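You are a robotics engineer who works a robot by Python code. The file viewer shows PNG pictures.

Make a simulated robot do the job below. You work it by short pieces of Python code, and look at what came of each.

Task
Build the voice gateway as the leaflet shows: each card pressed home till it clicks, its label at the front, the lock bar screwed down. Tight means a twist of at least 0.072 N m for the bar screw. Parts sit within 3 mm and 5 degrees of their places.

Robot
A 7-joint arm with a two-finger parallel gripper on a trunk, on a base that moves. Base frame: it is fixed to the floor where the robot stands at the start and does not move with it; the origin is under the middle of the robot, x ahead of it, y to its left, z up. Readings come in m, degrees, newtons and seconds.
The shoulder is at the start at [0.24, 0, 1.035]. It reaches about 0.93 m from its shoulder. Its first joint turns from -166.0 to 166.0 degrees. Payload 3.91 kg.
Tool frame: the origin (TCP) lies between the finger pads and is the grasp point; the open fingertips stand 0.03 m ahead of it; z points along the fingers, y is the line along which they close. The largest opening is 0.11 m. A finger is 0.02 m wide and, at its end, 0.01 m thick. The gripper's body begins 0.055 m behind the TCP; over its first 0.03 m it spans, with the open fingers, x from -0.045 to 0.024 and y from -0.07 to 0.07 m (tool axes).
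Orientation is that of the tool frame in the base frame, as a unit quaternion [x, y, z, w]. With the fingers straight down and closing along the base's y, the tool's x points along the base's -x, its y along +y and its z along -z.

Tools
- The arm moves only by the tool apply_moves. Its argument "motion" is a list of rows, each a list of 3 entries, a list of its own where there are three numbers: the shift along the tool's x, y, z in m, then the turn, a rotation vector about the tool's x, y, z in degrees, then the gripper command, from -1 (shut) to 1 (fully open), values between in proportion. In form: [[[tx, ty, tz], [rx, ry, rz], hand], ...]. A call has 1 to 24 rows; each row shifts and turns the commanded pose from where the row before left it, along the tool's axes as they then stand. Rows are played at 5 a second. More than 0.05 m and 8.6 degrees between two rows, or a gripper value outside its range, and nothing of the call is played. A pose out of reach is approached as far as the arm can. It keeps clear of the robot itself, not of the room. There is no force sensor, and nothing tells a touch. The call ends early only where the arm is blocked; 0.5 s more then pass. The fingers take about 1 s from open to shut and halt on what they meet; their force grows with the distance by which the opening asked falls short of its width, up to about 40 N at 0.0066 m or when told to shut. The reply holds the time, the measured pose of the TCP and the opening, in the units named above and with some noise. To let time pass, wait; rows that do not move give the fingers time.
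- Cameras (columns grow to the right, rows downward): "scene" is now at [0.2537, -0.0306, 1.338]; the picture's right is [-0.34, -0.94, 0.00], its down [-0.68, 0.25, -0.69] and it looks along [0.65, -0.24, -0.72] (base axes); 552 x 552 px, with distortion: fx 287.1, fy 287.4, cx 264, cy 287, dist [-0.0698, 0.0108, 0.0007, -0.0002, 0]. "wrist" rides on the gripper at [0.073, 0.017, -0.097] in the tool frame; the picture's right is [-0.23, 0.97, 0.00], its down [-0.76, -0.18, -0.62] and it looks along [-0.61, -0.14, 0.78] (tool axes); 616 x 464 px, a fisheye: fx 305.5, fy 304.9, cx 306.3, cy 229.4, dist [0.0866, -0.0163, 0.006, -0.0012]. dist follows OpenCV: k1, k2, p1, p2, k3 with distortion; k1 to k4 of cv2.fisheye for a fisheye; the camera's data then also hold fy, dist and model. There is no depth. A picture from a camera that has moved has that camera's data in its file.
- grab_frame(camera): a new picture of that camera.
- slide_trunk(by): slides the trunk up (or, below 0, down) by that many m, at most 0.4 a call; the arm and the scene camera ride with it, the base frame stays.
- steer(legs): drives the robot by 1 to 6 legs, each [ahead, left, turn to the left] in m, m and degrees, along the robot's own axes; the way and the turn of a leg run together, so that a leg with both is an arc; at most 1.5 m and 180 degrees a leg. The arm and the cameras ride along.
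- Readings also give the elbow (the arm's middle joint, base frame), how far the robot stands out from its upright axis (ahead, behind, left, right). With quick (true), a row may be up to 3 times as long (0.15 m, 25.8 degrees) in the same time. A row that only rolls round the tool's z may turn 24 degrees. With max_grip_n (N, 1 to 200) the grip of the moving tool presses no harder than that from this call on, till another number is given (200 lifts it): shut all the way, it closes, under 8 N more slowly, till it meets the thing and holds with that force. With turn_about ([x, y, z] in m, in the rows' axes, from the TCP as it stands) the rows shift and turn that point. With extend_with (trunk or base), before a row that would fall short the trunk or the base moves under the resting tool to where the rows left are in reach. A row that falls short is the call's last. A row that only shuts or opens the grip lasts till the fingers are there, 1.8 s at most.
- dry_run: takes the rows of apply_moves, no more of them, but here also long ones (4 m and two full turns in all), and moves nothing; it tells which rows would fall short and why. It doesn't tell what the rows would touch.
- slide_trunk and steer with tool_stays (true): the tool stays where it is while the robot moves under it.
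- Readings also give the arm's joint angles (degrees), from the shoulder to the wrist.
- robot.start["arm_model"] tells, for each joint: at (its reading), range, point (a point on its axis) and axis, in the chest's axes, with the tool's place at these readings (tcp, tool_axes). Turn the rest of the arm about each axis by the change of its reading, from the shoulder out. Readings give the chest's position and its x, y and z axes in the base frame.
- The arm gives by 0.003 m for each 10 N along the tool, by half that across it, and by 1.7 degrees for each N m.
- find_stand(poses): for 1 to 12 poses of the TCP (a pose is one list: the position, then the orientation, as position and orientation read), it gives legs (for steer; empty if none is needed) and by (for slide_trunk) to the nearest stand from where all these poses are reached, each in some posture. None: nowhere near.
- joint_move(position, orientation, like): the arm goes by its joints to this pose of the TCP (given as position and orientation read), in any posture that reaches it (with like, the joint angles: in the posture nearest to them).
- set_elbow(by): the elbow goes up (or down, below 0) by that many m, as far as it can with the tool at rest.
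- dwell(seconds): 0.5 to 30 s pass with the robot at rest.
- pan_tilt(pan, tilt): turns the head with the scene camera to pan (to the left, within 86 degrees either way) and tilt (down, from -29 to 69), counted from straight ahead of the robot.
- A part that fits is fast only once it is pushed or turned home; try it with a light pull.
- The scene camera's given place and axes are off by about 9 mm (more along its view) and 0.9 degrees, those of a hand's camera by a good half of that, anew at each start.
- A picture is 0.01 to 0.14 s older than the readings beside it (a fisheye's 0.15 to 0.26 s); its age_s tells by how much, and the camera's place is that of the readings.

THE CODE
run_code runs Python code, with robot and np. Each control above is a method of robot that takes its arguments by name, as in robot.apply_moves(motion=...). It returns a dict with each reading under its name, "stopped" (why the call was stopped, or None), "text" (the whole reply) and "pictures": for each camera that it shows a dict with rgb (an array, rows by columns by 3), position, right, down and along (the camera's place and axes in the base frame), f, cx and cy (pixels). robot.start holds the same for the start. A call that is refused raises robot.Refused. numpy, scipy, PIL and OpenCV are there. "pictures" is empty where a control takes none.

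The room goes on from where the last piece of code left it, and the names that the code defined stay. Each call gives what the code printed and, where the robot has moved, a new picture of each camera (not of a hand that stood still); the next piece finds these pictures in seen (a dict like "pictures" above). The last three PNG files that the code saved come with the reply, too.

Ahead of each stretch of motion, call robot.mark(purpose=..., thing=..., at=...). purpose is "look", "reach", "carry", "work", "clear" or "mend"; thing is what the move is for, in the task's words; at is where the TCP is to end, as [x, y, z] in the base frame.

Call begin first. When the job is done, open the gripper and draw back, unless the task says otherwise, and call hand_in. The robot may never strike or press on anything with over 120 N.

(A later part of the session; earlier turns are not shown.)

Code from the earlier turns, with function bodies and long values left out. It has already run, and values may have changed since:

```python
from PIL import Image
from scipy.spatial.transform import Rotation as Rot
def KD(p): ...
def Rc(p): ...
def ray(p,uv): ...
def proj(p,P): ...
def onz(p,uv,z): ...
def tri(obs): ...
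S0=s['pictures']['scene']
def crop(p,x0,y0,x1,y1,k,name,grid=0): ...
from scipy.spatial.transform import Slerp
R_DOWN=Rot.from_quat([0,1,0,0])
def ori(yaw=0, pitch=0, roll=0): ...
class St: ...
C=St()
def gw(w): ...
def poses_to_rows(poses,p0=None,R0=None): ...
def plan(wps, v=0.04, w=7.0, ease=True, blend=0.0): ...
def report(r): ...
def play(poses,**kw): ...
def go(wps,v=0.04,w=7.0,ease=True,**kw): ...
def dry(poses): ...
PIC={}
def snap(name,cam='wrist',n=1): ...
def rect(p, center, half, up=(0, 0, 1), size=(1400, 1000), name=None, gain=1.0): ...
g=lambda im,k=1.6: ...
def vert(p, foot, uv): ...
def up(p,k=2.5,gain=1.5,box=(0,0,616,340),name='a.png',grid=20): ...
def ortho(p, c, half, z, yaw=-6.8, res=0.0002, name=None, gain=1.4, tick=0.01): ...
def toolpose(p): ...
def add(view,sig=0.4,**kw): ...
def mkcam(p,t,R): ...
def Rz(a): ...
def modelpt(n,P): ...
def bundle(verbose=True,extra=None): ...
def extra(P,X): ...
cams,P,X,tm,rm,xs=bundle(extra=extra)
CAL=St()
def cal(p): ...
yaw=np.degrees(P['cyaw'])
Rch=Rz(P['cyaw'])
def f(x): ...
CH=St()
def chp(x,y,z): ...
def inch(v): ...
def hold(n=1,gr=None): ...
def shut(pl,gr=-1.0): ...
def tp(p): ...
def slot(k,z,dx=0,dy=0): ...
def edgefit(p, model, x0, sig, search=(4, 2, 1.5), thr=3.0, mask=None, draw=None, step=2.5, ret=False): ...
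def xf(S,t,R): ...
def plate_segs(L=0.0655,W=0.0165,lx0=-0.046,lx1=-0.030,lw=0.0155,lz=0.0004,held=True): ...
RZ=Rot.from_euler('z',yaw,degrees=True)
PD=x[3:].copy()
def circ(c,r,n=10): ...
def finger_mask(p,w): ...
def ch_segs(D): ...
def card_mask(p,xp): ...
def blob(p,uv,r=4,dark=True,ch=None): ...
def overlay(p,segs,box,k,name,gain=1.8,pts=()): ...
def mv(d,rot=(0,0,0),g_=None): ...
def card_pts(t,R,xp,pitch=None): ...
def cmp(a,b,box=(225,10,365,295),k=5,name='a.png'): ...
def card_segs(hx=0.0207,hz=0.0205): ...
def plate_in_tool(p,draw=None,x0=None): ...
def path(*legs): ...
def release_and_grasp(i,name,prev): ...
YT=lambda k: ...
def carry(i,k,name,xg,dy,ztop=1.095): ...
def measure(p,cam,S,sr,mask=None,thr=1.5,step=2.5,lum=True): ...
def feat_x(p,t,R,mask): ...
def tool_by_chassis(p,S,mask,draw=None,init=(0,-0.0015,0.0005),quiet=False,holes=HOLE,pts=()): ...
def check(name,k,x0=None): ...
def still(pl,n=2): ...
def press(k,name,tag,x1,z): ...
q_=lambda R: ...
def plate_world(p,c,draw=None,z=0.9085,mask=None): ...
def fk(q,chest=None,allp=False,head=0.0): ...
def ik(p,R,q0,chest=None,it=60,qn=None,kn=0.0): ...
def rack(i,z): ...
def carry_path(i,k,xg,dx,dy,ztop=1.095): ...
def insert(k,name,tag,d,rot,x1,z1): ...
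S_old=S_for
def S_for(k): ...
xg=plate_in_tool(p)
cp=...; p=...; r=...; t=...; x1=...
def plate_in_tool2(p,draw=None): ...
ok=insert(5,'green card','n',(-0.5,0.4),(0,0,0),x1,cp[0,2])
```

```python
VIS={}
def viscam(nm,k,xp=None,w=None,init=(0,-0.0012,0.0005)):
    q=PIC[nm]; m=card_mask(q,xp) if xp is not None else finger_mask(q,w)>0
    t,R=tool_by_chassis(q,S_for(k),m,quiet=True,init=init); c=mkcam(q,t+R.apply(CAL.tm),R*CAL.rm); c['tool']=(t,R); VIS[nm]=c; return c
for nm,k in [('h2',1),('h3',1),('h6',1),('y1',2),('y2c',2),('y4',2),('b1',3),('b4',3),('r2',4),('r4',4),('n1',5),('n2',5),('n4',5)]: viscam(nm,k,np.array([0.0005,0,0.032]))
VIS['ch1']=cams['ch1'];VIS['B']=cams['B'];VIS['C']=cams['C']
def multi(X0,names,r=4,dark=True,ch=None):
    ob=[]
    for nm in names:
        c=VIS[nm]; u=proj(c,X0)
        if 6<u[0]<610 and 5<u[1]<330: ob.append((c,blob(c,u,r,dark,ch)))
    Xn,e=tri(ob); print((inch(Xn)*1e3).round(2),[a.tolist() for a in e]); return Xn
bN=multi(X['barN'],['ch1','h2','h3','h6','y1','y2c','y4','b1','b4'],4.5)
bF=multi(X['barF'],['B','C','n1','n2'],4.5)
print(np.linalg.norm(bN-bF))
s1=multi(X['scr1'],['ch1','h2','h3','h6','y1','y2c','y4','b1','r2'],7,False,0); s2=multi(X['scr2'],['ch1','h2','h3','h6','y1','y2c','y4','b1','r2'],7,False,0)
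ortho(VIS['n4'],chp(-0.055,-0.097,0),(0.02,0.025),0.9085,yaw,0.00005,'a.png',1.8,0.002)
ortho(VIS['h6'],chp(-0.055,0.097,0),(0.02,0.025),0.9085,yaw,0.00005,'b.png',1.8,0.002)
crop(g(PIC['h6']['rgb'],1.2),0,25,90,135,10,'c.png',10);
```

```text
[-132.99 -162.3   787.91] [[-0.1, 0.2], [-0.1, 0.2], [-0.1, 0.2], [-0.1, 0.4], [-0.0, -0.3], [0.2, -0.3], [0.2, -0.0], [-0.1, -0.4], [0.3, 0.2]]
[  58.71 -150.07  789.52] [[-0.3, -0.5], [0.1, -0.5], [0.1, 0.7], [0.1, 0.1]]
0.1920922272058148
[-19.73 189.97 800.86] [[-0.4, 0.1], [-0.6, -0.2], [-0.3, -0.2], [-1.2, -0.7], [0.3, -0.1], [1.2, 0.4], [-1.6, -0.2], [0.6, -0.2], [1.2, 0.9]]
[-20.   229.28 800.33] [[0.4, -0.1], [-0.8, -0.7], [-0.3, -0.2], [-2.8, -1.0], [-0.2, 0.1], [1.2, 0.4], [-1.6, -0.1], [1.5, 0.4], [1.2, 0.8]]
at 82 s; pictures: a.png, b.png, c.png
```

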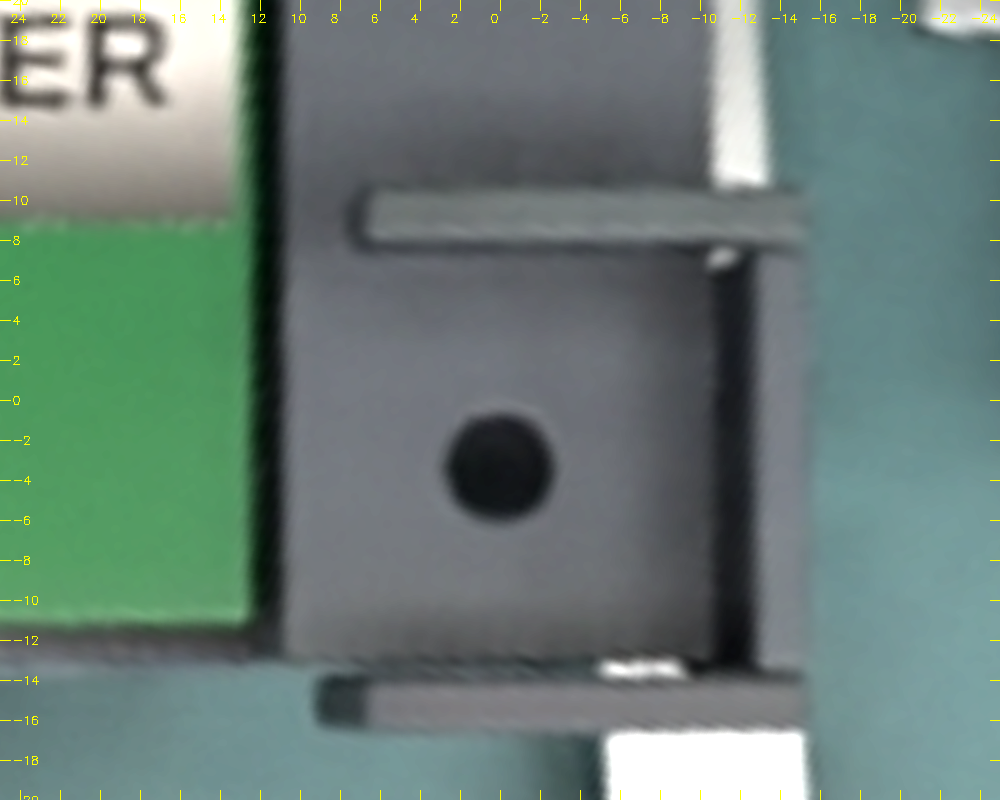

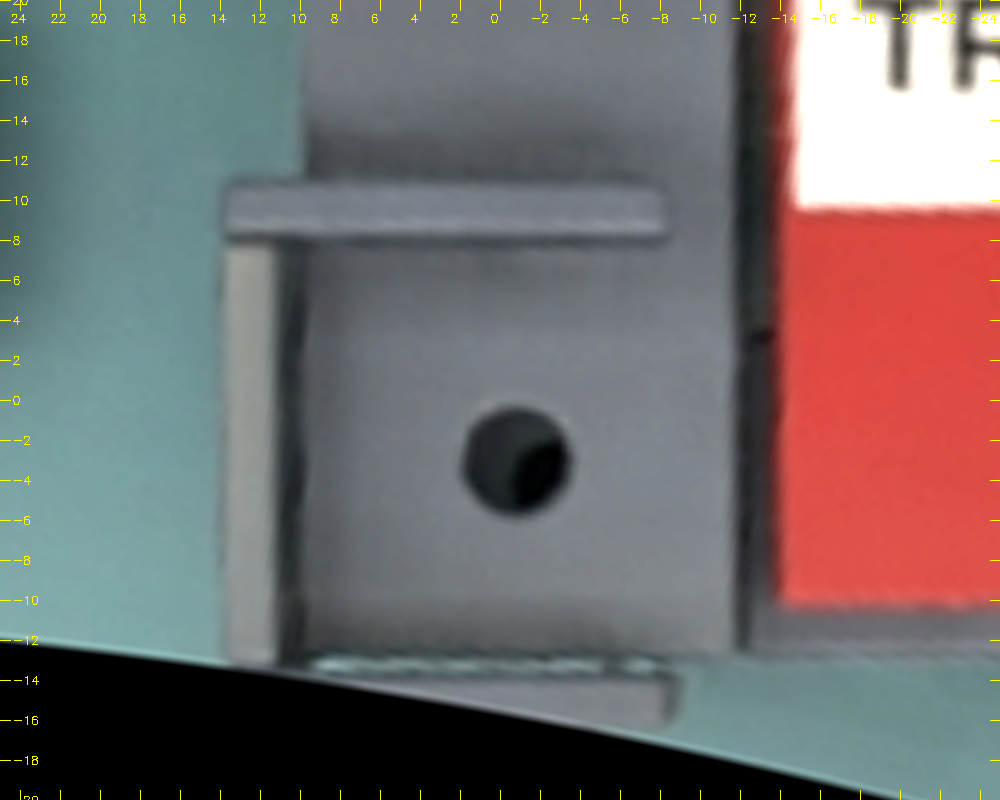

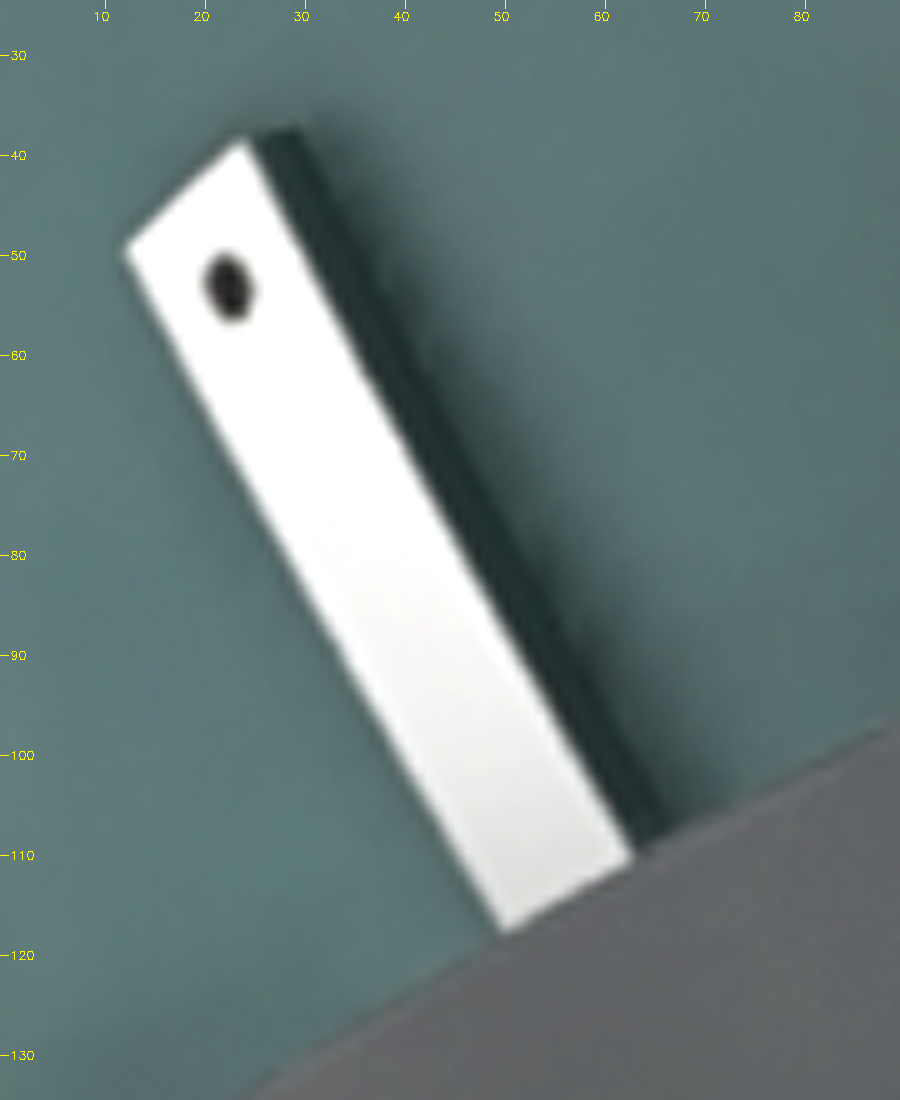

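```python
ZB=0.7885
c=VIS['h6']; top=onz(c,[(24,38.3),(12,49.5),(63,110),(50,118)],0.7879); print((np.array([inch(v) for v in top])*1e3).round(1))
print('bottom corner',inch(vert(c,top[0],(29,37)))*1e3, inch(vert(c,top[0],(29.5,37.3)))*1e3)
ang=np.arctan2(*(bF-bN)[[1,0]]); bc=(bN+bF)/2; print('bar yaw',np.degrees(ang),'centre',bc,inch(bc))
def bar_segs(L=0.1068,W=0.009,x0=None,x1=None,ends=(1,-1)):
    x0=-L+.002 if x0 is None else x0; x1=L-.002 if x1 is None else x1
    return np.array([[(x0,sg*W,0),(x1,sg*W,0)] for sg in(1,-1)]+[[(e*L,-W+.001,0),(e*L,W-.001,0)] for e in ends],float)
for nm in('B','C','g2'):
    c=VIS[nm] if nm in VIS else cal(PIC[nm]); ortho(c,bF,(0.02,0.02),0.7885,np.degrees(ang),0.0001,None)
im=np.hstack([ortho(VIS[n_] if n_ in VIS else cal(PIC[n_]),b_,(0.025,0.02),0.7882,np.degrees(ang),0.0001,None,1.2,0.005) for n_,b_ in(('B',bF),('g2',bF),('h6',bN),('b4',bN))]); Image.fromarray(im).save('a.png')
crop(g(PIC['h2s']['rgb'],1.6),100,50,220,230,6,'b.png',10)
crop(g(S0['rgb'],1.6),400,200,552,410,5,'c.png',10);
```

```text
[[-143.7 -152.5  787.9]
 [-142.5 -172.1  787.9]
 [ -67.7 -147.9  787.9]
 [ -67.2 -167.9  787.9]]
bottom corner [-143.7777 -152.472   781.2778] [-143.4194 -152.5877  780.7071]
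bar yaw -3.192799130638925 centre [ 0.6947 -0.2669  0.7887] [-0.0371 -0.1562  0.7887]
at 82 s; pictures: a.png, b.png, c.png
```

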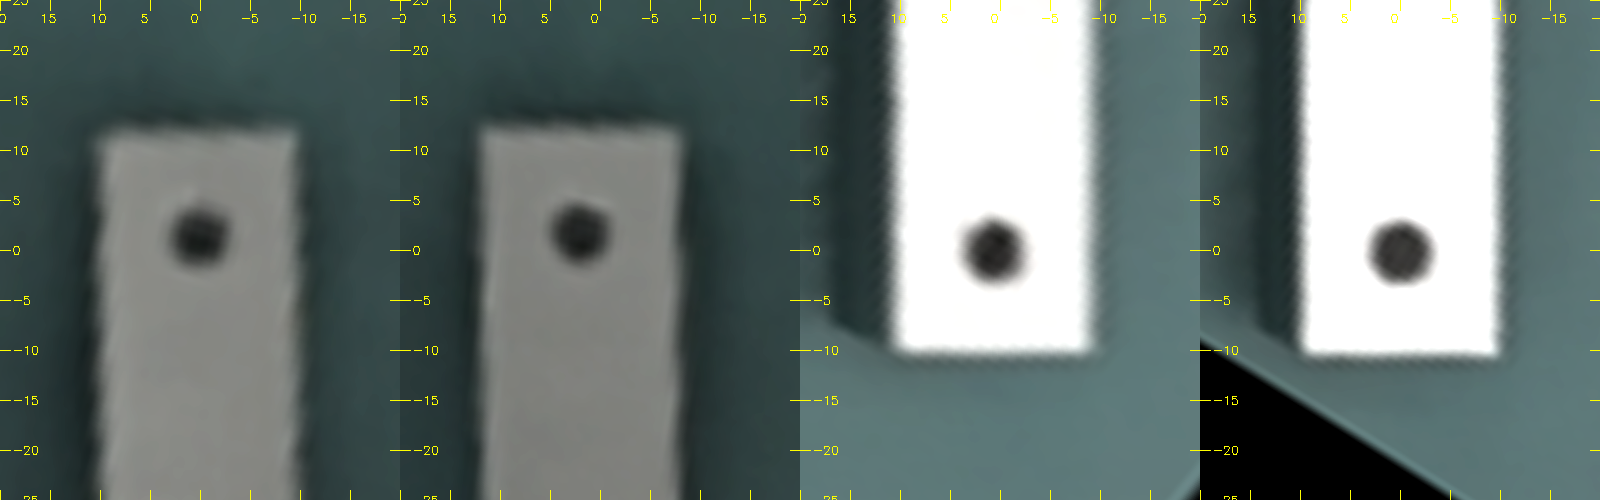

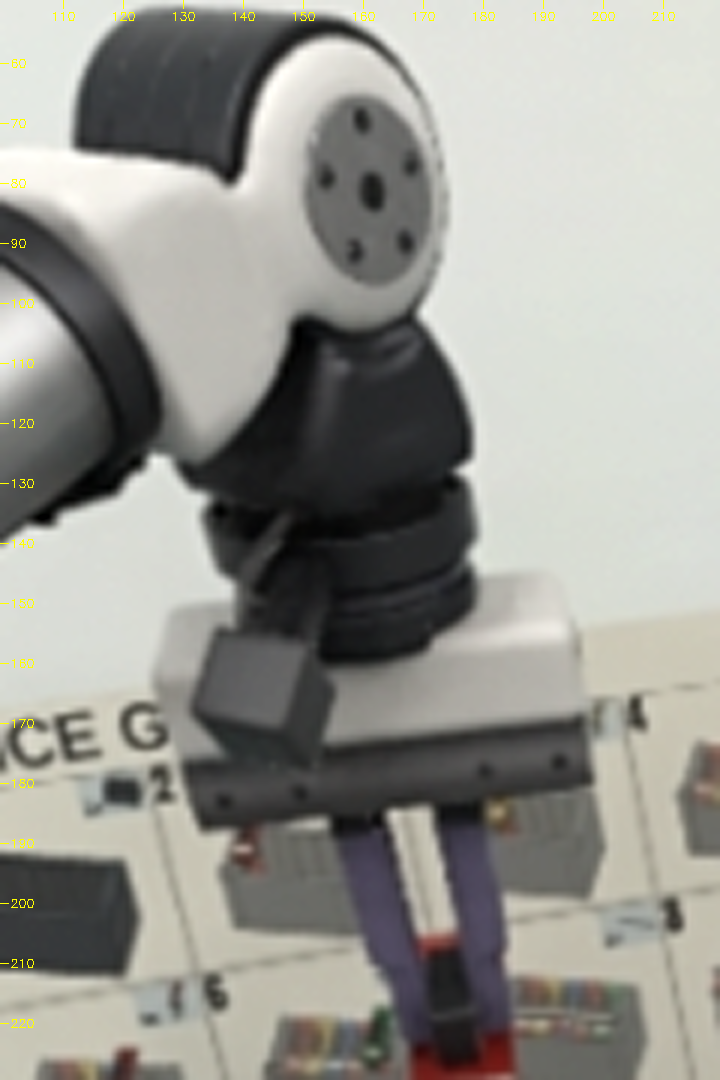

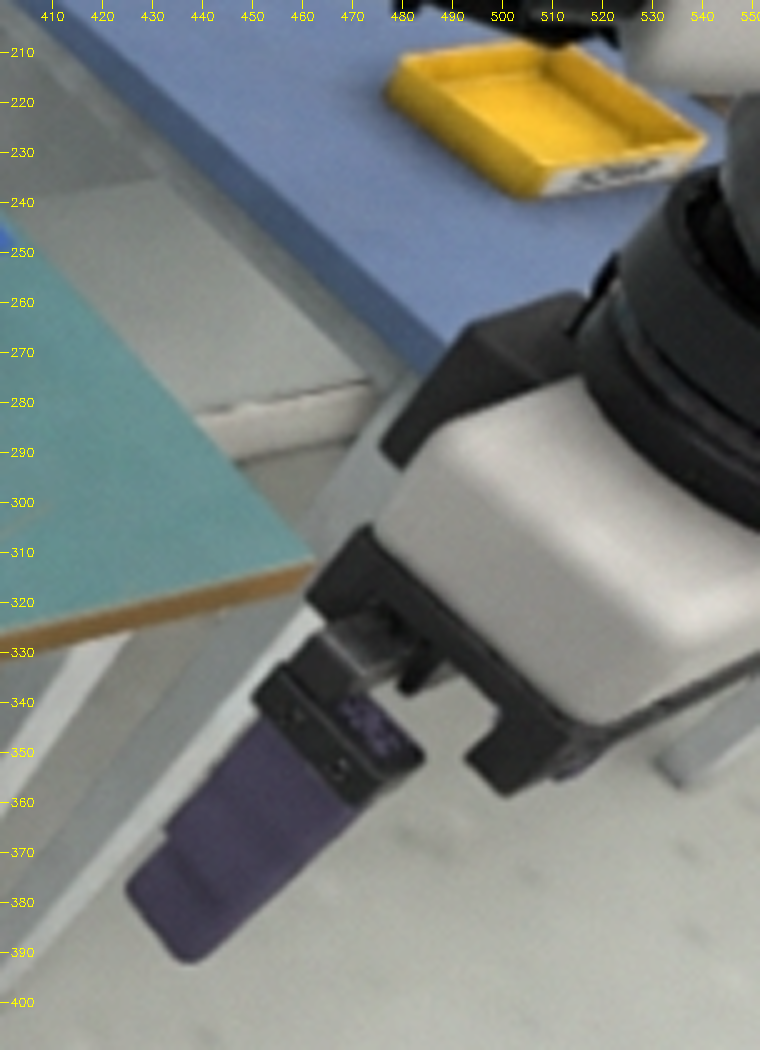

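```python
BY=np.degrees(ang); RB=ori(BY,23); ub=np.array([np.cos(ang),np.sin(ang),0])
tipc=bc*[1,1,0]-0.043*ub; zb=RB.apply([0,0,1]); GB=tipc-0.0294*zb*[1,1,0]+[0,0,0.8140]+Rch@[0.0003,0.0015,0]
print(inch(GB),inch(GB-0.1*zb))
up1=C.p*[1,1,0]+[0,0,0.966]
sv=(C.p,C.R,C.g); C.g=gw(0.018)
pl=still(path(([(up1,None,None)],0.012),([(chp(-0.03,-0.095,0.978),ori(yaw+1,5),gw(0.022)),(chp(-0.118,-0.155,0.955),RB,gw(0.034)),(GB-0.09*zb,RB,None),(GB-0.035*zb,RB,None)],0.035,True),([(GB-0.02*zb,RB,None)],0.015)),3)
C.p,C.R,C.g=sv; print(len(pl)); d=dry(pl)
if d.get('every row is in reach') is not None or 'every row' in d['text']:
    robot.mark(purpose='clear',thing='green card',at=up1.tolist())
    play([(C.p.copy(),C.R,gw(0.018))])
    robot.mark(purpose='reach',thing='lock bar',at=GB.tolist())
    r=play(pl); p=snap('bar0',n=4); tp(p); up(p)
```

```text
[-0.0912 -0.1582  0.814 ] [-0.1302 -0.1606  0.9061]
15
would fall short: row 8, 9 (row 8: joint 4 at its end (1 is at the shoulder); short by 0.018 m and 0.0 degrees; another posture of the arm reaches the last pose; with extend_with the robot looks for a place from which the rows are in reach)
at 82 s; pictures: scene, wrist
```

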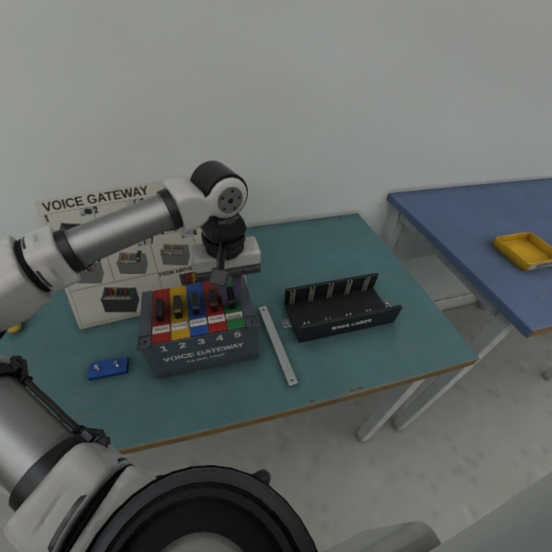

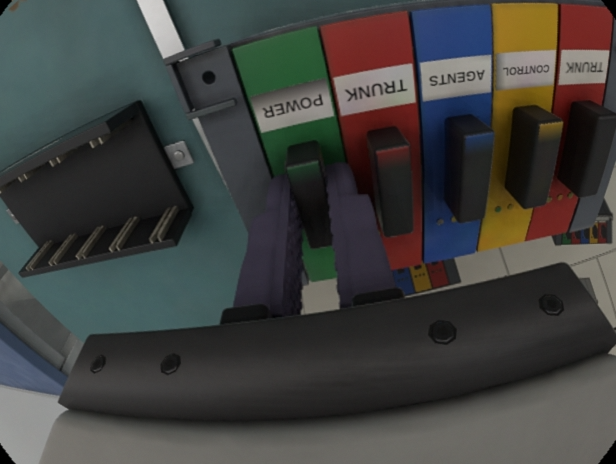

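```python
up1=C.p*[1,1,0]+[0,0,0.974]
robot.mark(purpose='clear',thing='green card',at=up1.tolist())
sv=(C.p,C.R,C.g); C.g=gw(0.018); pl=plan([(up1,None,None)],v=0.012); C.p,C.R,C.g=sv
play([(C.p.copy(),C.R,gw(0.018))]+pl)
robot.mark(purpose='reach',thing='lock bar',at=GB.tolist())
r=robot.steer(legs=[[-0.12,0.03,0]]); print(r['text']); CHEST=r['chest position']
p=snap('bar00',n=4); t,R=tp(p)
def resync(r,p):
    t,R=toolpose(p); C.p=(np.array(r['position'])+t)/2+[0,0,0.0004]; C.R=Rot.concatenate([Rot.from_quat(r['orientation']),R]).mean()
resync(r,p)
pl=still(path(([(chp(-0.125,-0.12,0.955),ori(BY-1,14),gw(0.03)),(GB-0.085*zb,RB,gw(0.034)),(GB-0.035*zb,RB,None)],0.035,True),([(GB-0.02*zb,RB,None)],0.015)),3); d=dry(pl)
```

```text
t 83.0 pos [0.7428, -0.1844, 0.9746] err mm [ 0.8 -1.8  0.6] rot [-0.11  0.12 -0.04] w 0.0184 stop None
  q [-45.3, 102.0, 74.4, 119.0, 71.8, 97.4, 110.2] elbow [0.6286, 0.155, 1.119] chest [0.2572, -0.0714, 1.0383]
t: 84.7
position: [0.6227, -0.1534, 0.9736]
orientation: [0.06, 0.998, -0.001, -0.001]
gripper_width: 0.0184
joint angles: [-45.3, 101.9, 74.4, 119.0, 71.8, 97.3, 110.2]
elbow: [0.5072, 0.1847, 1.1218]
trunk travel left (down, up): [-0.552, 0.13]
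robot x, y, heading: [-0.0055, -0.0398, 0.2]
stands out: [0.673, 0.34, 0.34, 0.34]
chest position: [0.1389, -0.041, 1.0371]
chest axes: [[1.0, 0.0001, -0.0004], [-0.0001, 1.0, 0.0], [0.0004, 0.0, 1.0]]
head pan, tilt: [-20.1, 46.3]
tool in chassis frame mm [-120.18  -52.01  973.42] rot [-0.06  0.08 -0.02] cmd [ -0.22 -66.8  974.  ]
every row is in reach
at 85 s; pictures: scene, wrist
```

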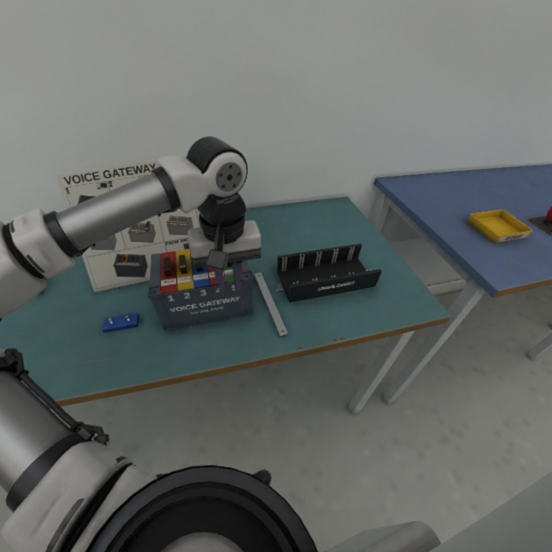

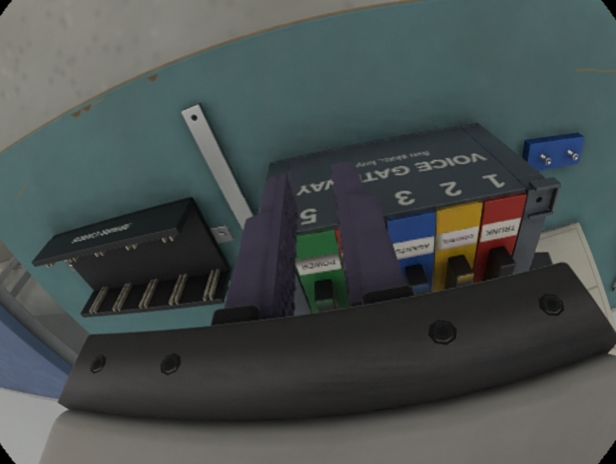

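```python
r=play(pl); p=snap('bar0',n=4); t,R=tp(p); up(p)
c=cal(p)
m=finger_mask(p,0.034)>0
x,inf=edgefit(c,lambda x: xf(bar_segs(0.1069,x[4],ends=(-1,)),x[:3],Rot.from_euler('z',x[3])),[bc[0],bc[1],0.788,ang,0.00995],[.004,.004,.003,.01,.00005],search=(8,4,1.5),mask=m,draw='b.png',thr=6)
print(inch(x[:3])*1e3,np.degrees(x[3]),x[4],inf); xbar=x
```

```text
t 87.0 pos [0.6329, -0.262, 0.8321] err mm [-0.1 -0.  -0.3] rot [-0.19  0.05  0.11] w 0.0342 stop None
  q [-28.1, 100.4, 98.0, 127.2, 109.7, 80.1, 80.5] elbow [0.5673, 0.0963, 1.0979] chest [0.1365, -0.0415, 1.038]
tool in chassis frame mm [ -98.44 -157.28  830.38] rot [  0.68 -22.84   3.74] cmd [ -99.02 -158.65  832.41]
[ -35.932  -154.1953  784.9988] -3.1298896220907104 0.009943345559286398 {'n': 194, 'med': 0.11, 'seg': [0.02, -0.03, -0.0], 'sd': array([0.0003, 0.0001, 0.0005, 0.0003, 0.0001])}
at 87 s; pictures: scene, wrist, a.png, b.png
```

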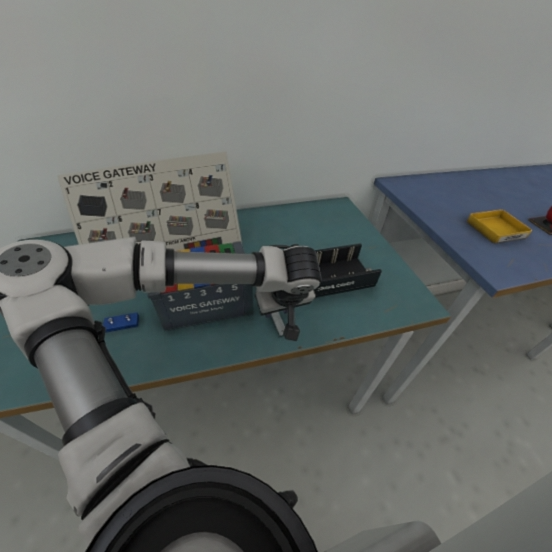

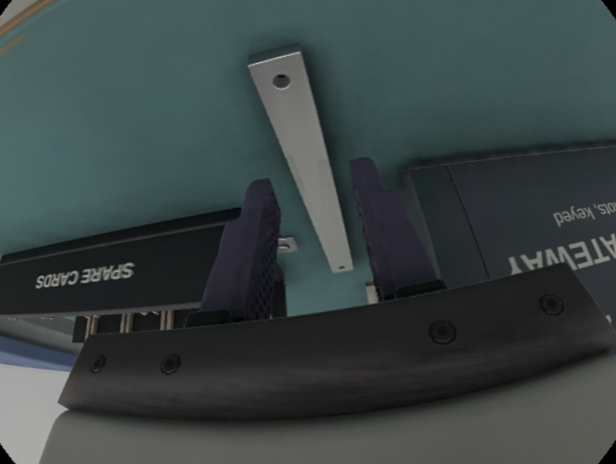

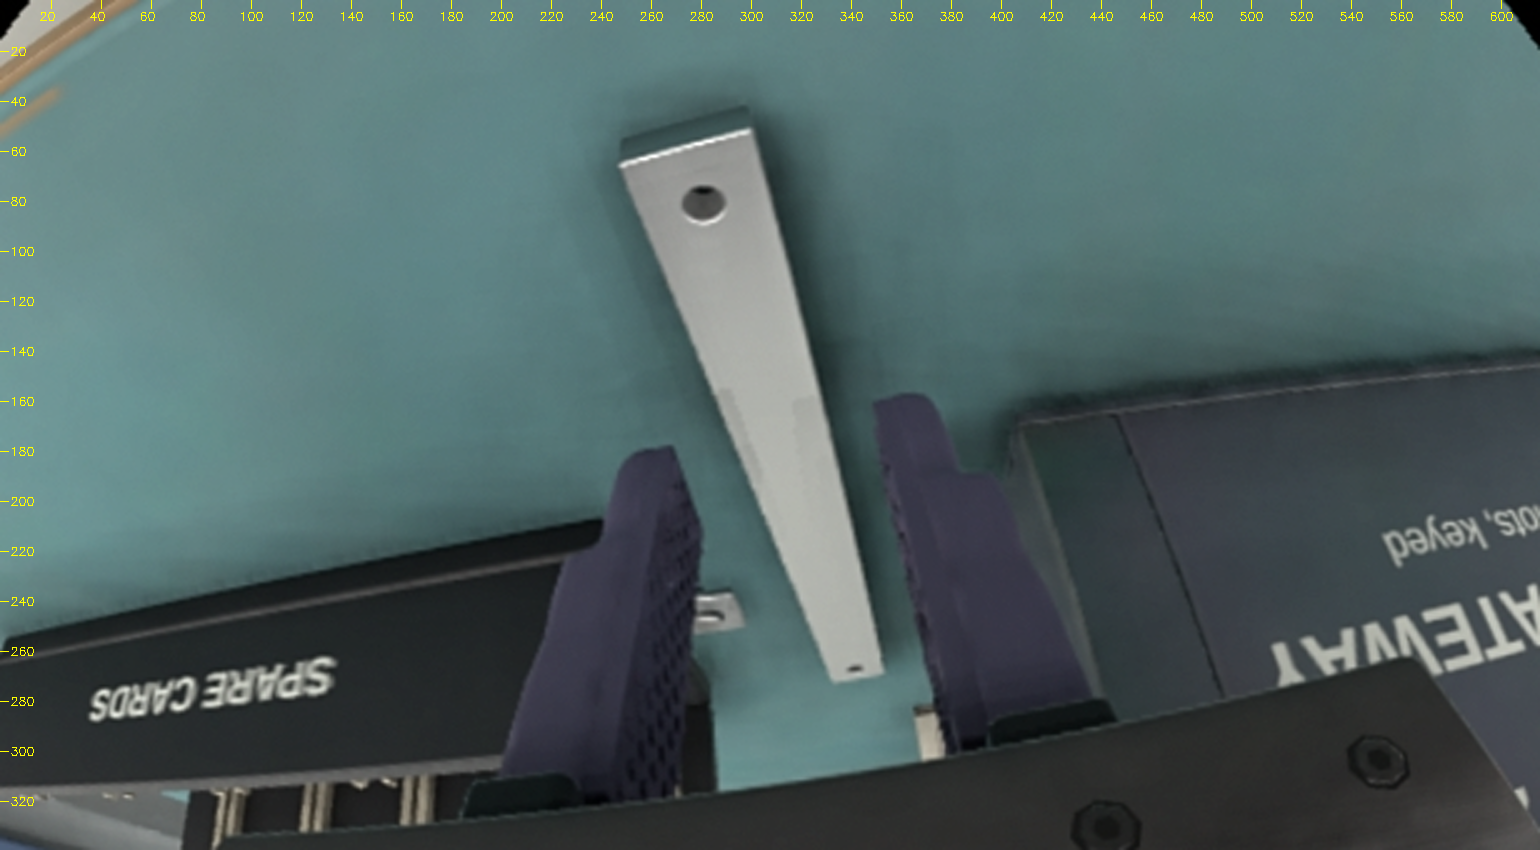

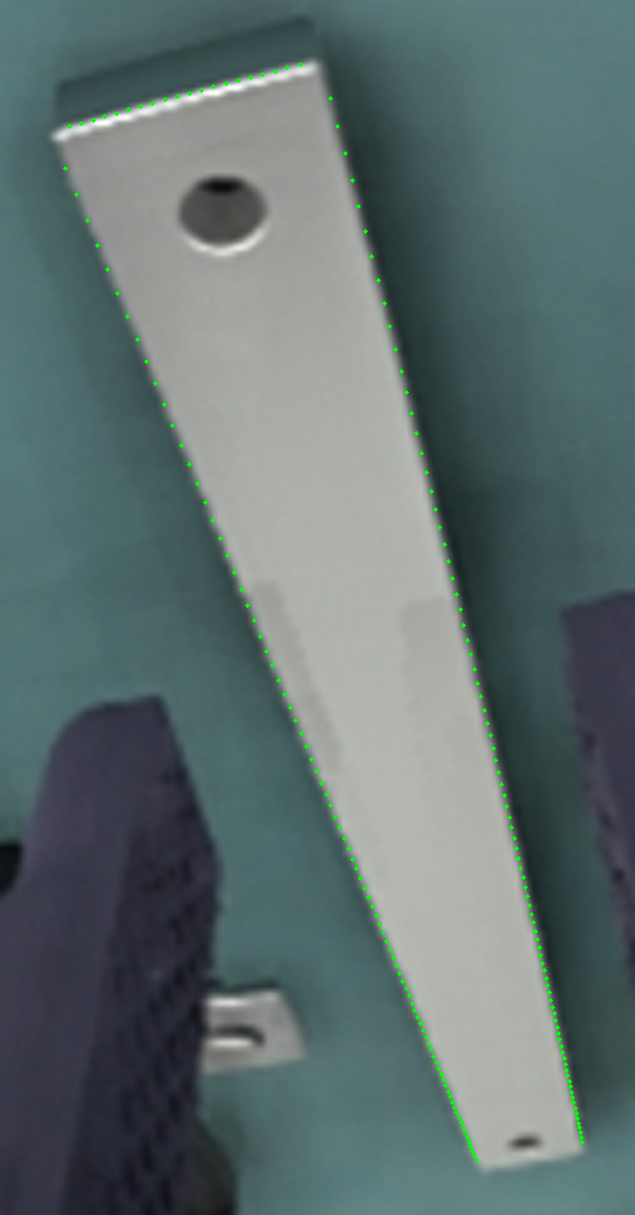

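```python
top=onz(c,[(299.5,51),(247,65)],xbar[2]); b1=vert(c,top[0],(298.2,42.3)); b2=vert(c,top[1],(248.3,55.7)); print(top[:,2]-[b1[2],b2[2]])
th=0.006
ztab=xbar[2]-th+(C.p[2]-t[2]); print('bench in cmd frame',ztab)
G2=GB+Rch@[0.0004,-0.0009,0]; G2[2]=ztab+0.0309+0.0007; print(inch(G2))
robot.mark(purpose='reach',thing='lock bar',at=G2.tolist())
r=play(shut(still(plan([(G2,RB,gw(0.03))],v=0.007),1)))
p=snap('bar1',n=4); t,R=tp(p); up(p)
```

```text
[0.0069 0.007 ]
bench in cmd frame 0.7810239799494221
[-0.0908 -0.1591  0.8126]
t 89.2 pos [0.6405, -0.2646, 0.8124] err mm [-0.6 -1.2 -0.2] rot [-0.19  0.05  0.11] w 0.0181 stop None
  q [-27.4, 98.8, 100.3, 125.6, 112.1, 79.2, 80.8] elbow [0.5718, 0.092, 1.0842] chest [0.1371, -0.0395, 1.0346]
tool in chassis frame mm [ -90.28 -159.81  811.04] rot [  0.74 -22.93   3.7 ] cmd [ -90.82 -159.05  812.62]
at 89 s; pictures: scene, wrist, a.png
```

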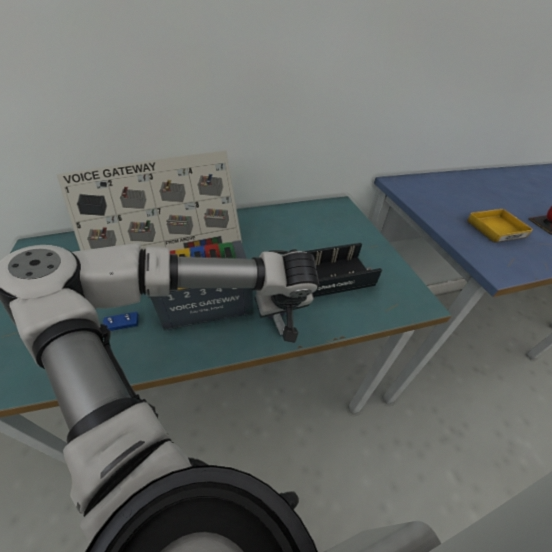

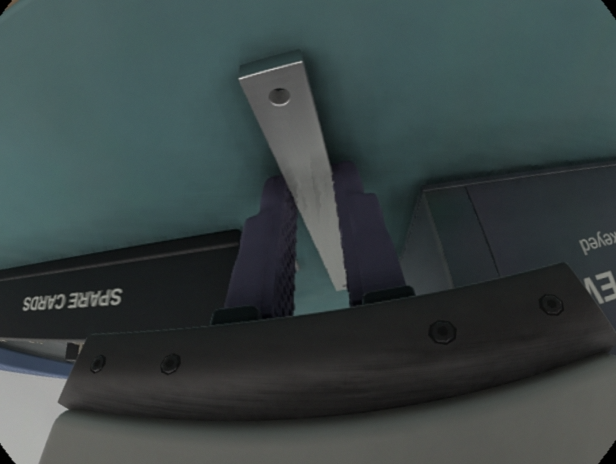

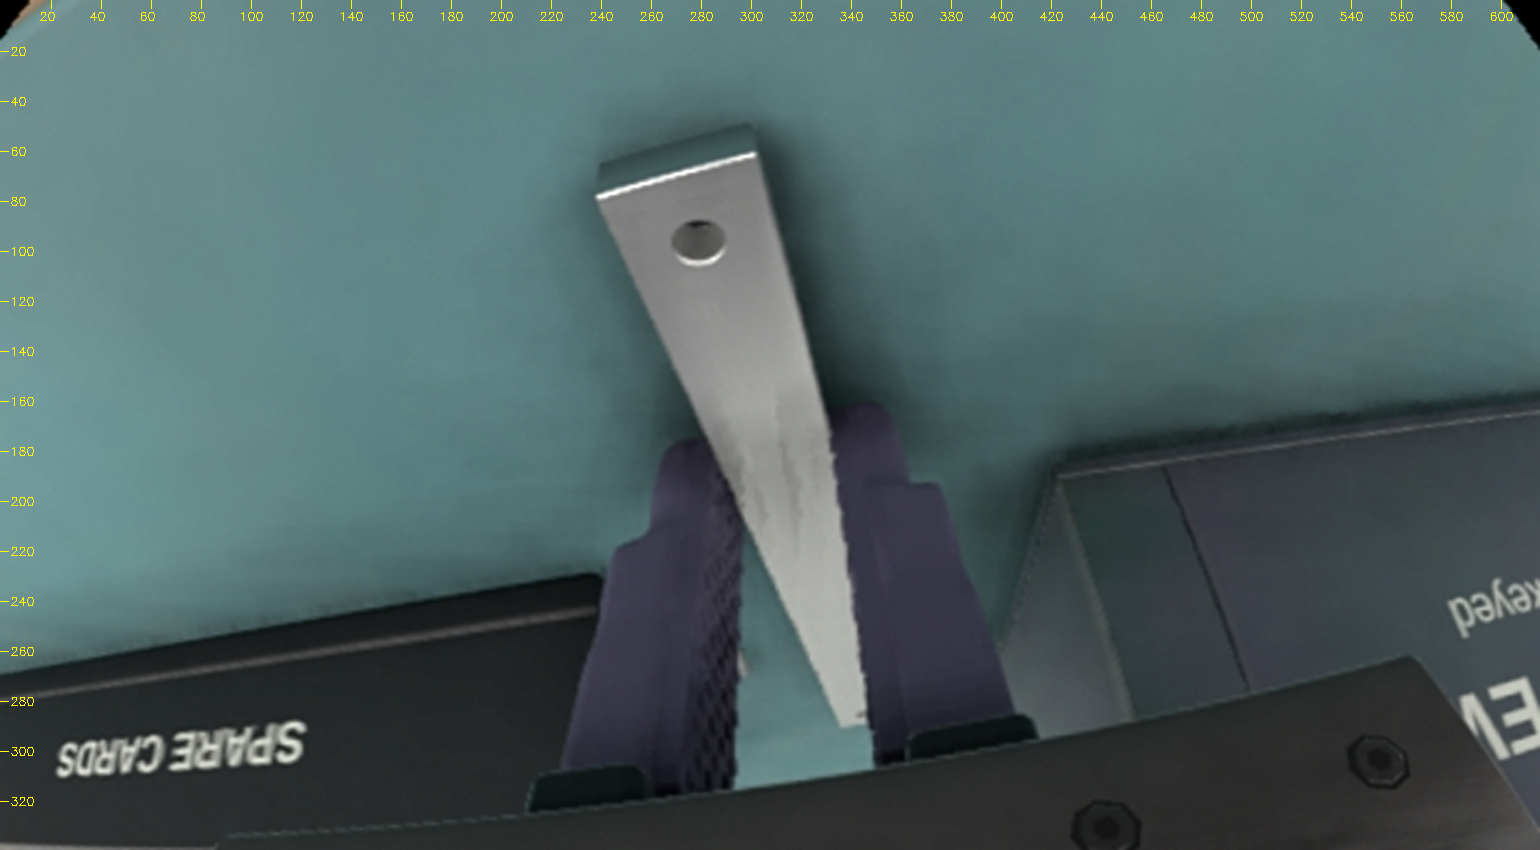

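```python
BL=0.1069; BW=0.00995
def bar_model():
    return np.array([[(-BL+.002,-BW,0),(-0.065,-BW,0)],[(-0.03,-BW,0),(BL-.003,-BW,0)],[(-BL+.002,BW,0),(-0.06,BW,0)],[(-BL,-BW+.001,0),(-BL,BW-.001,0)],[(BL,-BW+.001,0),(BL,-0.001,0)]],float)
def bar_in_tool(p,x0,draw=None):
    ct=mkcam(p,CAL.tm,CAL.rm); S_=bar_model(); R0=RB.inv()*Rot.from_euler('z',ang)
    x,inf=edgefit(ct,lambda x: xf(S_,x[:3],R0*Rot.from_rotvec(x[3:])),x0,[.003,.003,.003,.003,.03,.03],search=(5,2.5,1.5),draw=draw,step=2,thr=5)
    print('bar in tool mm',(x[:3]*1e3).round(2),'deg',np.degrees(x[3:]).round(2),'sd',(inf['sd'][:3]*1e3).round(2),np.degrees(inf['sd'][3:]).round(2),inf['n'],inf['med'],inf['seg']); return x
x0=np.r_[R.inv().apply(xbar[:3]+[0,0,0.0003]-t),0,0,0]; x0[1]=0; print(x0)
xb1=bar_in_tool(PIC['bar1'],x0,'b.png')
robot.mark(purpose='carry',thing='lock bar',at=(G2-0.05*zb).tolist())
r=play(still(plan([(G2-0.05*zb,RB,-1)],v=0.014),2))
p=snap('bar2',n=4); tp(p); xb2=bar_in_tool(p,xb1); cmp(PIC['bar1'],p,(225,40,385,320))
```

```text
[-0.0402  0.      0.045   0.      0.      0.    ]
bar in tool mm [-41.25   0.13  44.65] deg [ 0.02 -0.57  0.26] sd [0.05 0.03 0.11] [0.16 0.05 0.02] 171 0.1 [0.02, -0.04, 0.01, -0.01, 0.02]
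t 90.7 pos [0.6224, -0.2635, 0.8587] err mm [ 0.8 -1.2  0.1] rot [-0.08  0.05  0.14] w 0.0181 stop None
  q [-28.7, 102.6, 93.9, 128.8, 105.5, 82.1, 80.3] elbow [0.5608, 0.098, 1.1139] chest [0.1372, -0.0396, 1.0346]
tool in chassis frame mm [-109.56 -160.38  856.75] rot [  0.63 -22.87   3.62] cmd [-110.31 -160.3   858.65]
bar in tool mm [-41.6   -0.05  45.57] deg [ 0.06 -0.82  0.31] sd [0.06 0.04 0.12] [0.16 0.05 0.02] 170 0.12 [0.07, -0.06, -0.01, -0.03, 0.04]
at 91 s; pictures: scene, wrist, b.png, a.png
```

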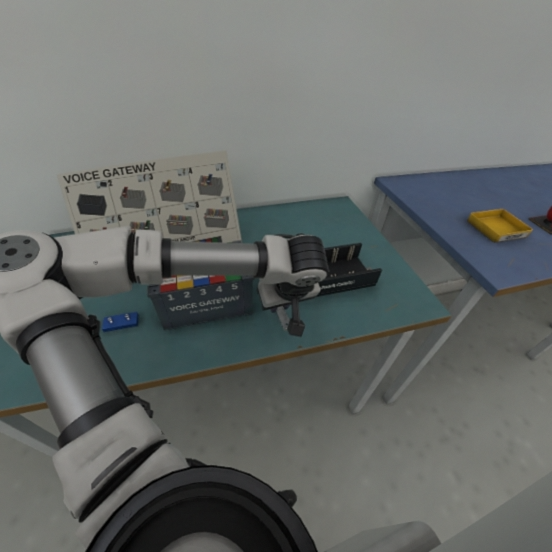

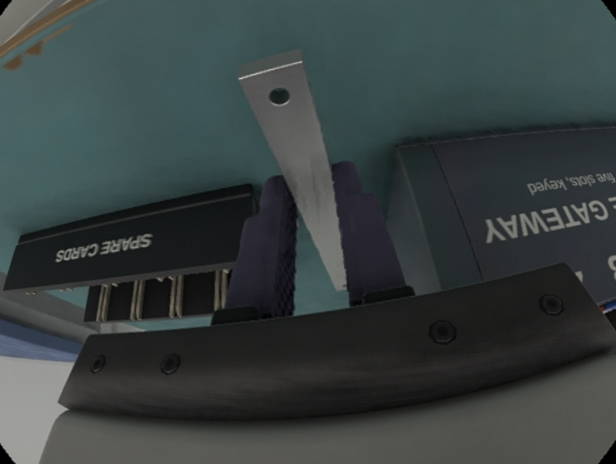

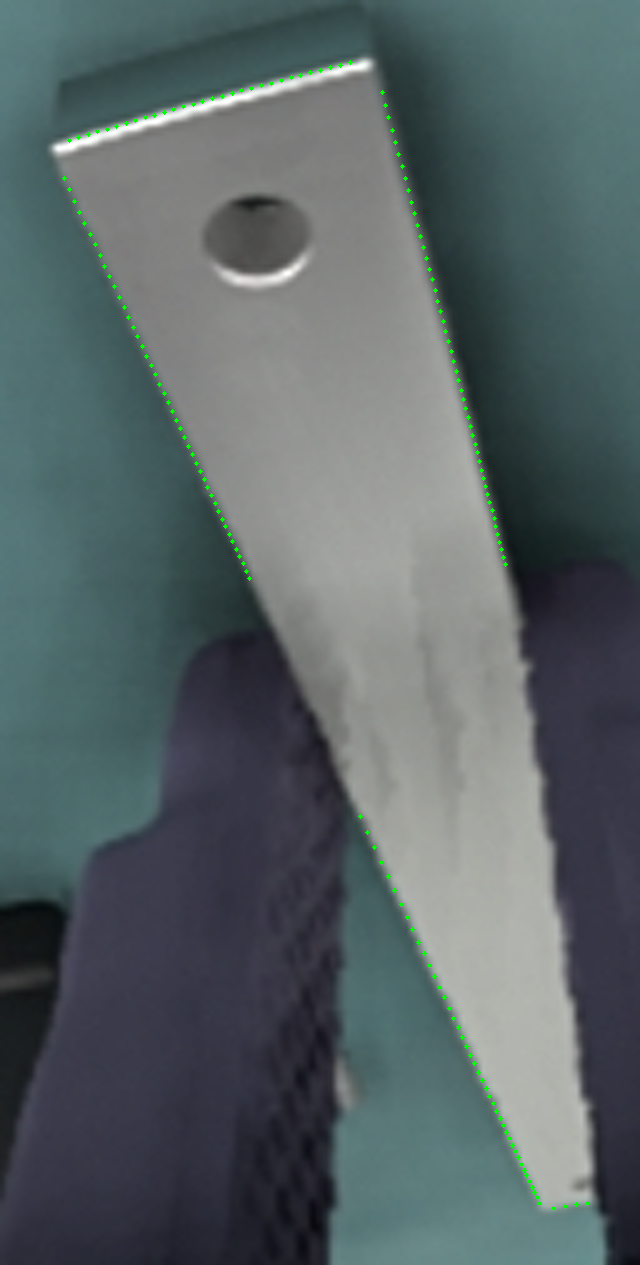

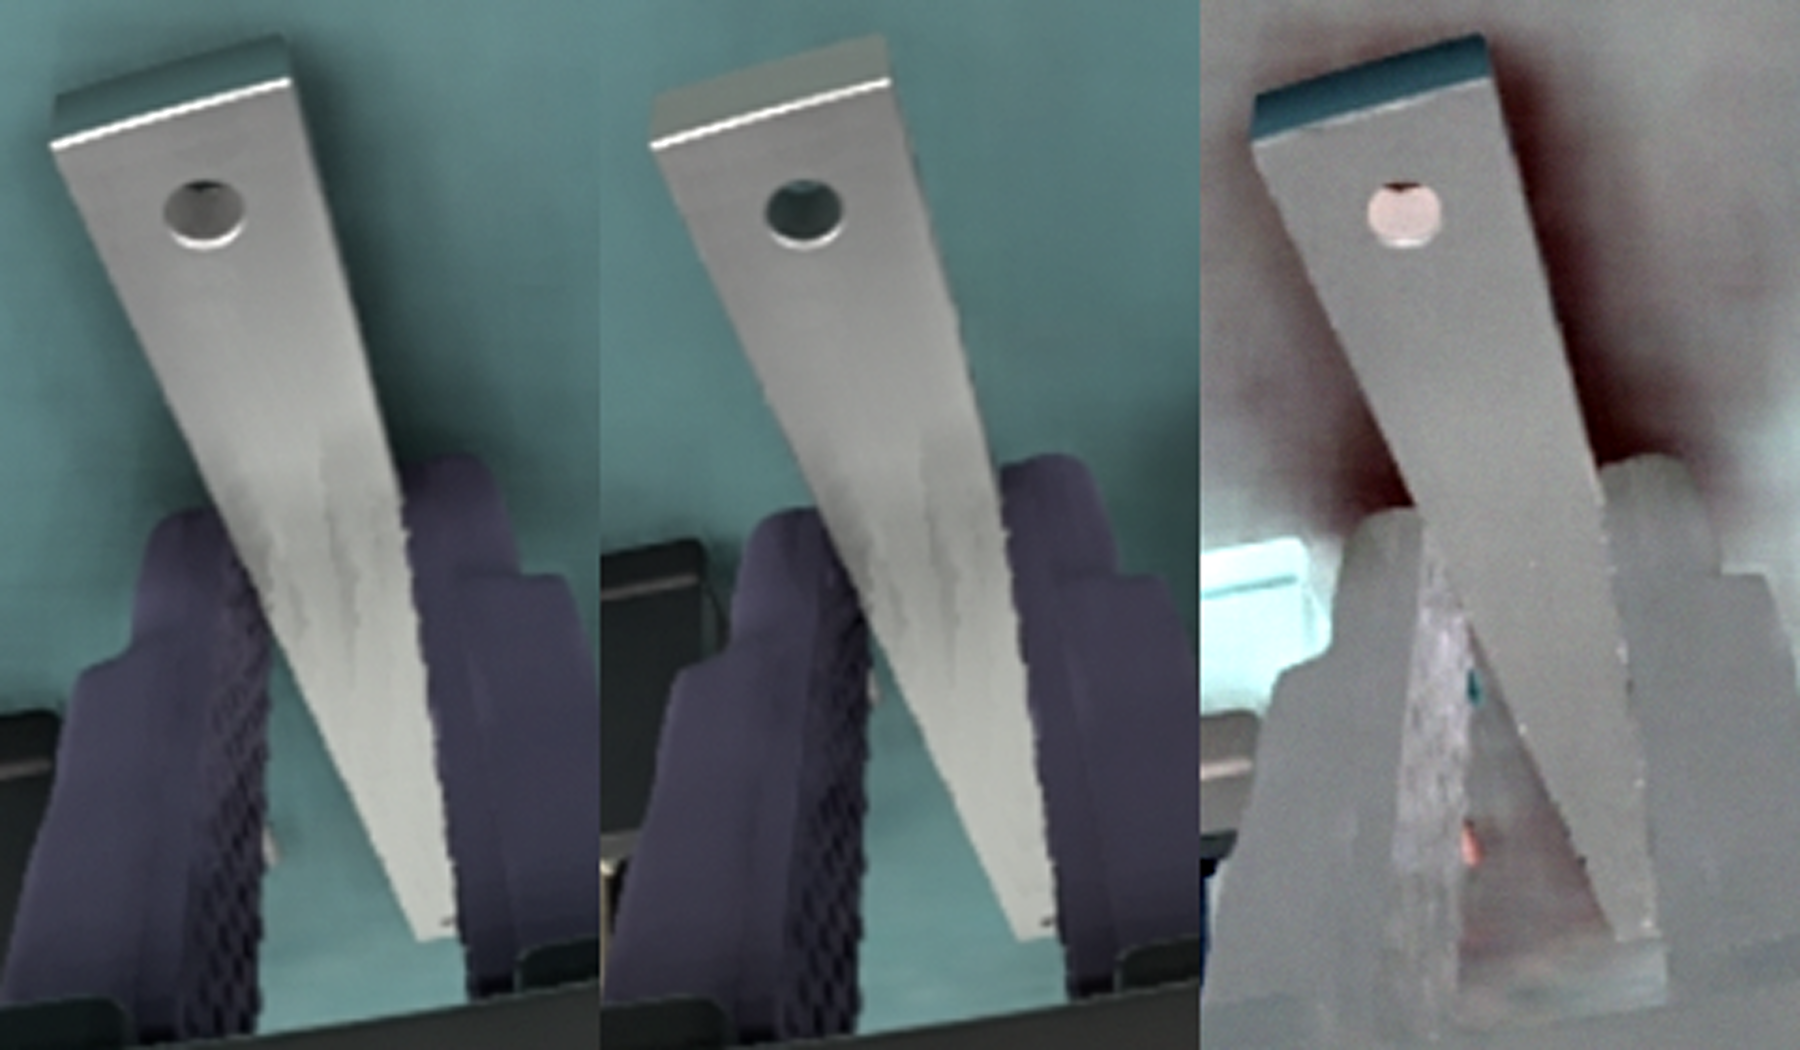

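```python
R0b=RB.inv()*Rot.from_euler('z',ang)
ct=mkcam(PIC['bar1'],CAL.tm,CAL.rm)
xbt,inf=edgefit(ct,lambda x: xf(bar_model()[:4],x[:3],R0b*Rot.from_rotvec(x[3:])),np.r_[xb1[:3],0,0,xb1[5]],[.003,.003,.003,.002,.001,.03],search=(3,1.5),step=2,thr=5); print(xbt[:3]*1e3,np.degrees(xbt[3:]),inf)
Rbt=R0b*Rot.from_rotvec([0,0,xbt[5]])      # bar in the tool frame
RP=Rot.from_euler('z',yaw+90,degrees=True)*Rbt.inv()
def bar_tcp(h): return chp(-0.058,-0.00035+0.0015,0.9150+h+0.0008)-RP.apply(xbt[:3])
print(inch(bar_tcp(0)))
hov=bar_tcp(0.008)
mid=Slerp([0,1],Rot.concatenate([RB,RP]))
pl=still(path(([(chp(-0.118,-0.16,0.955),RB,-1),(chp(-0.115,-0.15,0.978),mid(0.1),-1),(hov*[1,1,0]+[0,0,0.974]+Rch@[-0.008,-0.008,0],mid(0.9),-1),(hov+[0,0,0.012],RP,-1)],0.035),([(hov,RP,-1)],0.007)),3)
print(len(pl)); d=dry(pl)
for q_,Q_,_ in pl: print((inch(q_+Q_.apply(xbt[:3]+Rbt.apply([BL,0,-0.0065])))*1e3).round(0),end=' ')
```

```text
[-40.8235  -0.0865  45.3302] [-0.009  -0.0288  0.1132] {'n': 166, 'med': 0.12, 'seg': [0.02, -0.08, 0.02, 0.01], 'sd': array([0.0001, 0.    , 0.0001, 0.0019, 0.0012, 0.0005])}
[-0.0582 -0.0541  0.9416]
21
every row is in reach
[  49. -150.  859.] [  46. -150.  892.] [  44. -148.  924.] [  44. -122.  942.] [ 43. -95. 945.] [ 41. -69. 945.] [ 38. -44. 945.] [ 32. -20. 944.] [ 24.   2. 944.] [ 15.  23. 944.] [  5.  43. 943.] [ -6.  60. 943.] [-19.  76. 942.] [-32.  90. 942.] [-45. 101. 939.] [-58. 108. 929.] [-58. 108. 923.] [-58. 108. 917.] [-58. 108. 917.] [-58. 108. 917.] [-58. 108. 917.]
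at 91 s; pictures: scene, wrist
```

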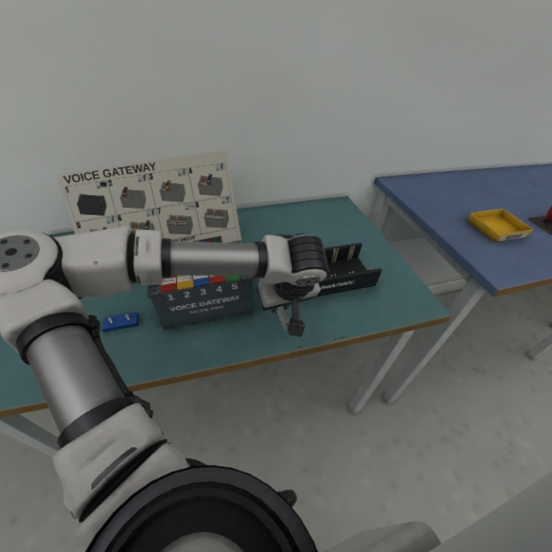

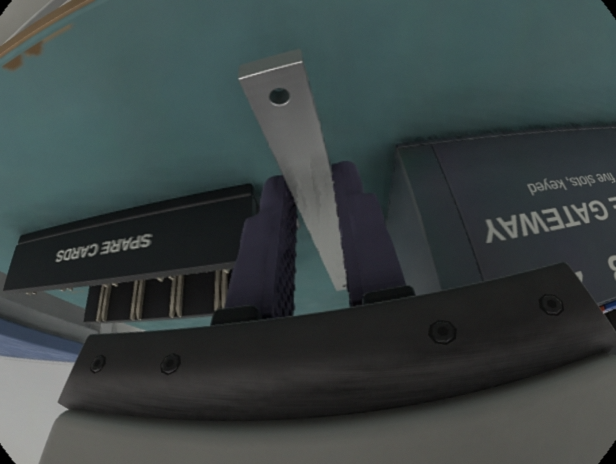

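```python
robot.mark(purpose='carry',thing='lock bar',at=bar_tcp(0).tolist())
r=play(pl); p=snap('bar3',n=6); t,R=tp(p); up(p,gain=1.3)
q=snap('bar3s','scene',n=6); crop(g(q['rgb'],1.8),130,230,280,330,9,'b.png',10)
crop(g(p['rgb'],1.6),280,220,400,320,10,'c.png',10);
```

```text
t 95.0 pos [0.686, -0.1631, 0.9493] err mm [ 0.  -0.  -0.3] rot [ 0.3  -0.14 -0.19] w 0.0185 stop None
  q [-29.3, 113.1, 92.5, 105.3, 77.5, 103.2, 23.6] elbow [0.5429, 0.0936, 1.175] chest [0.1374, -0.0387, 1.0351]
tool in chassis frame mm [-58.01 -53.8  948.  ] rot [ 18.1  -18.39  88.35] cmd [-58.2  -54.14 949.58]
at 95 s; pictures: scene, wrist, a.png, b.png, c.png
```

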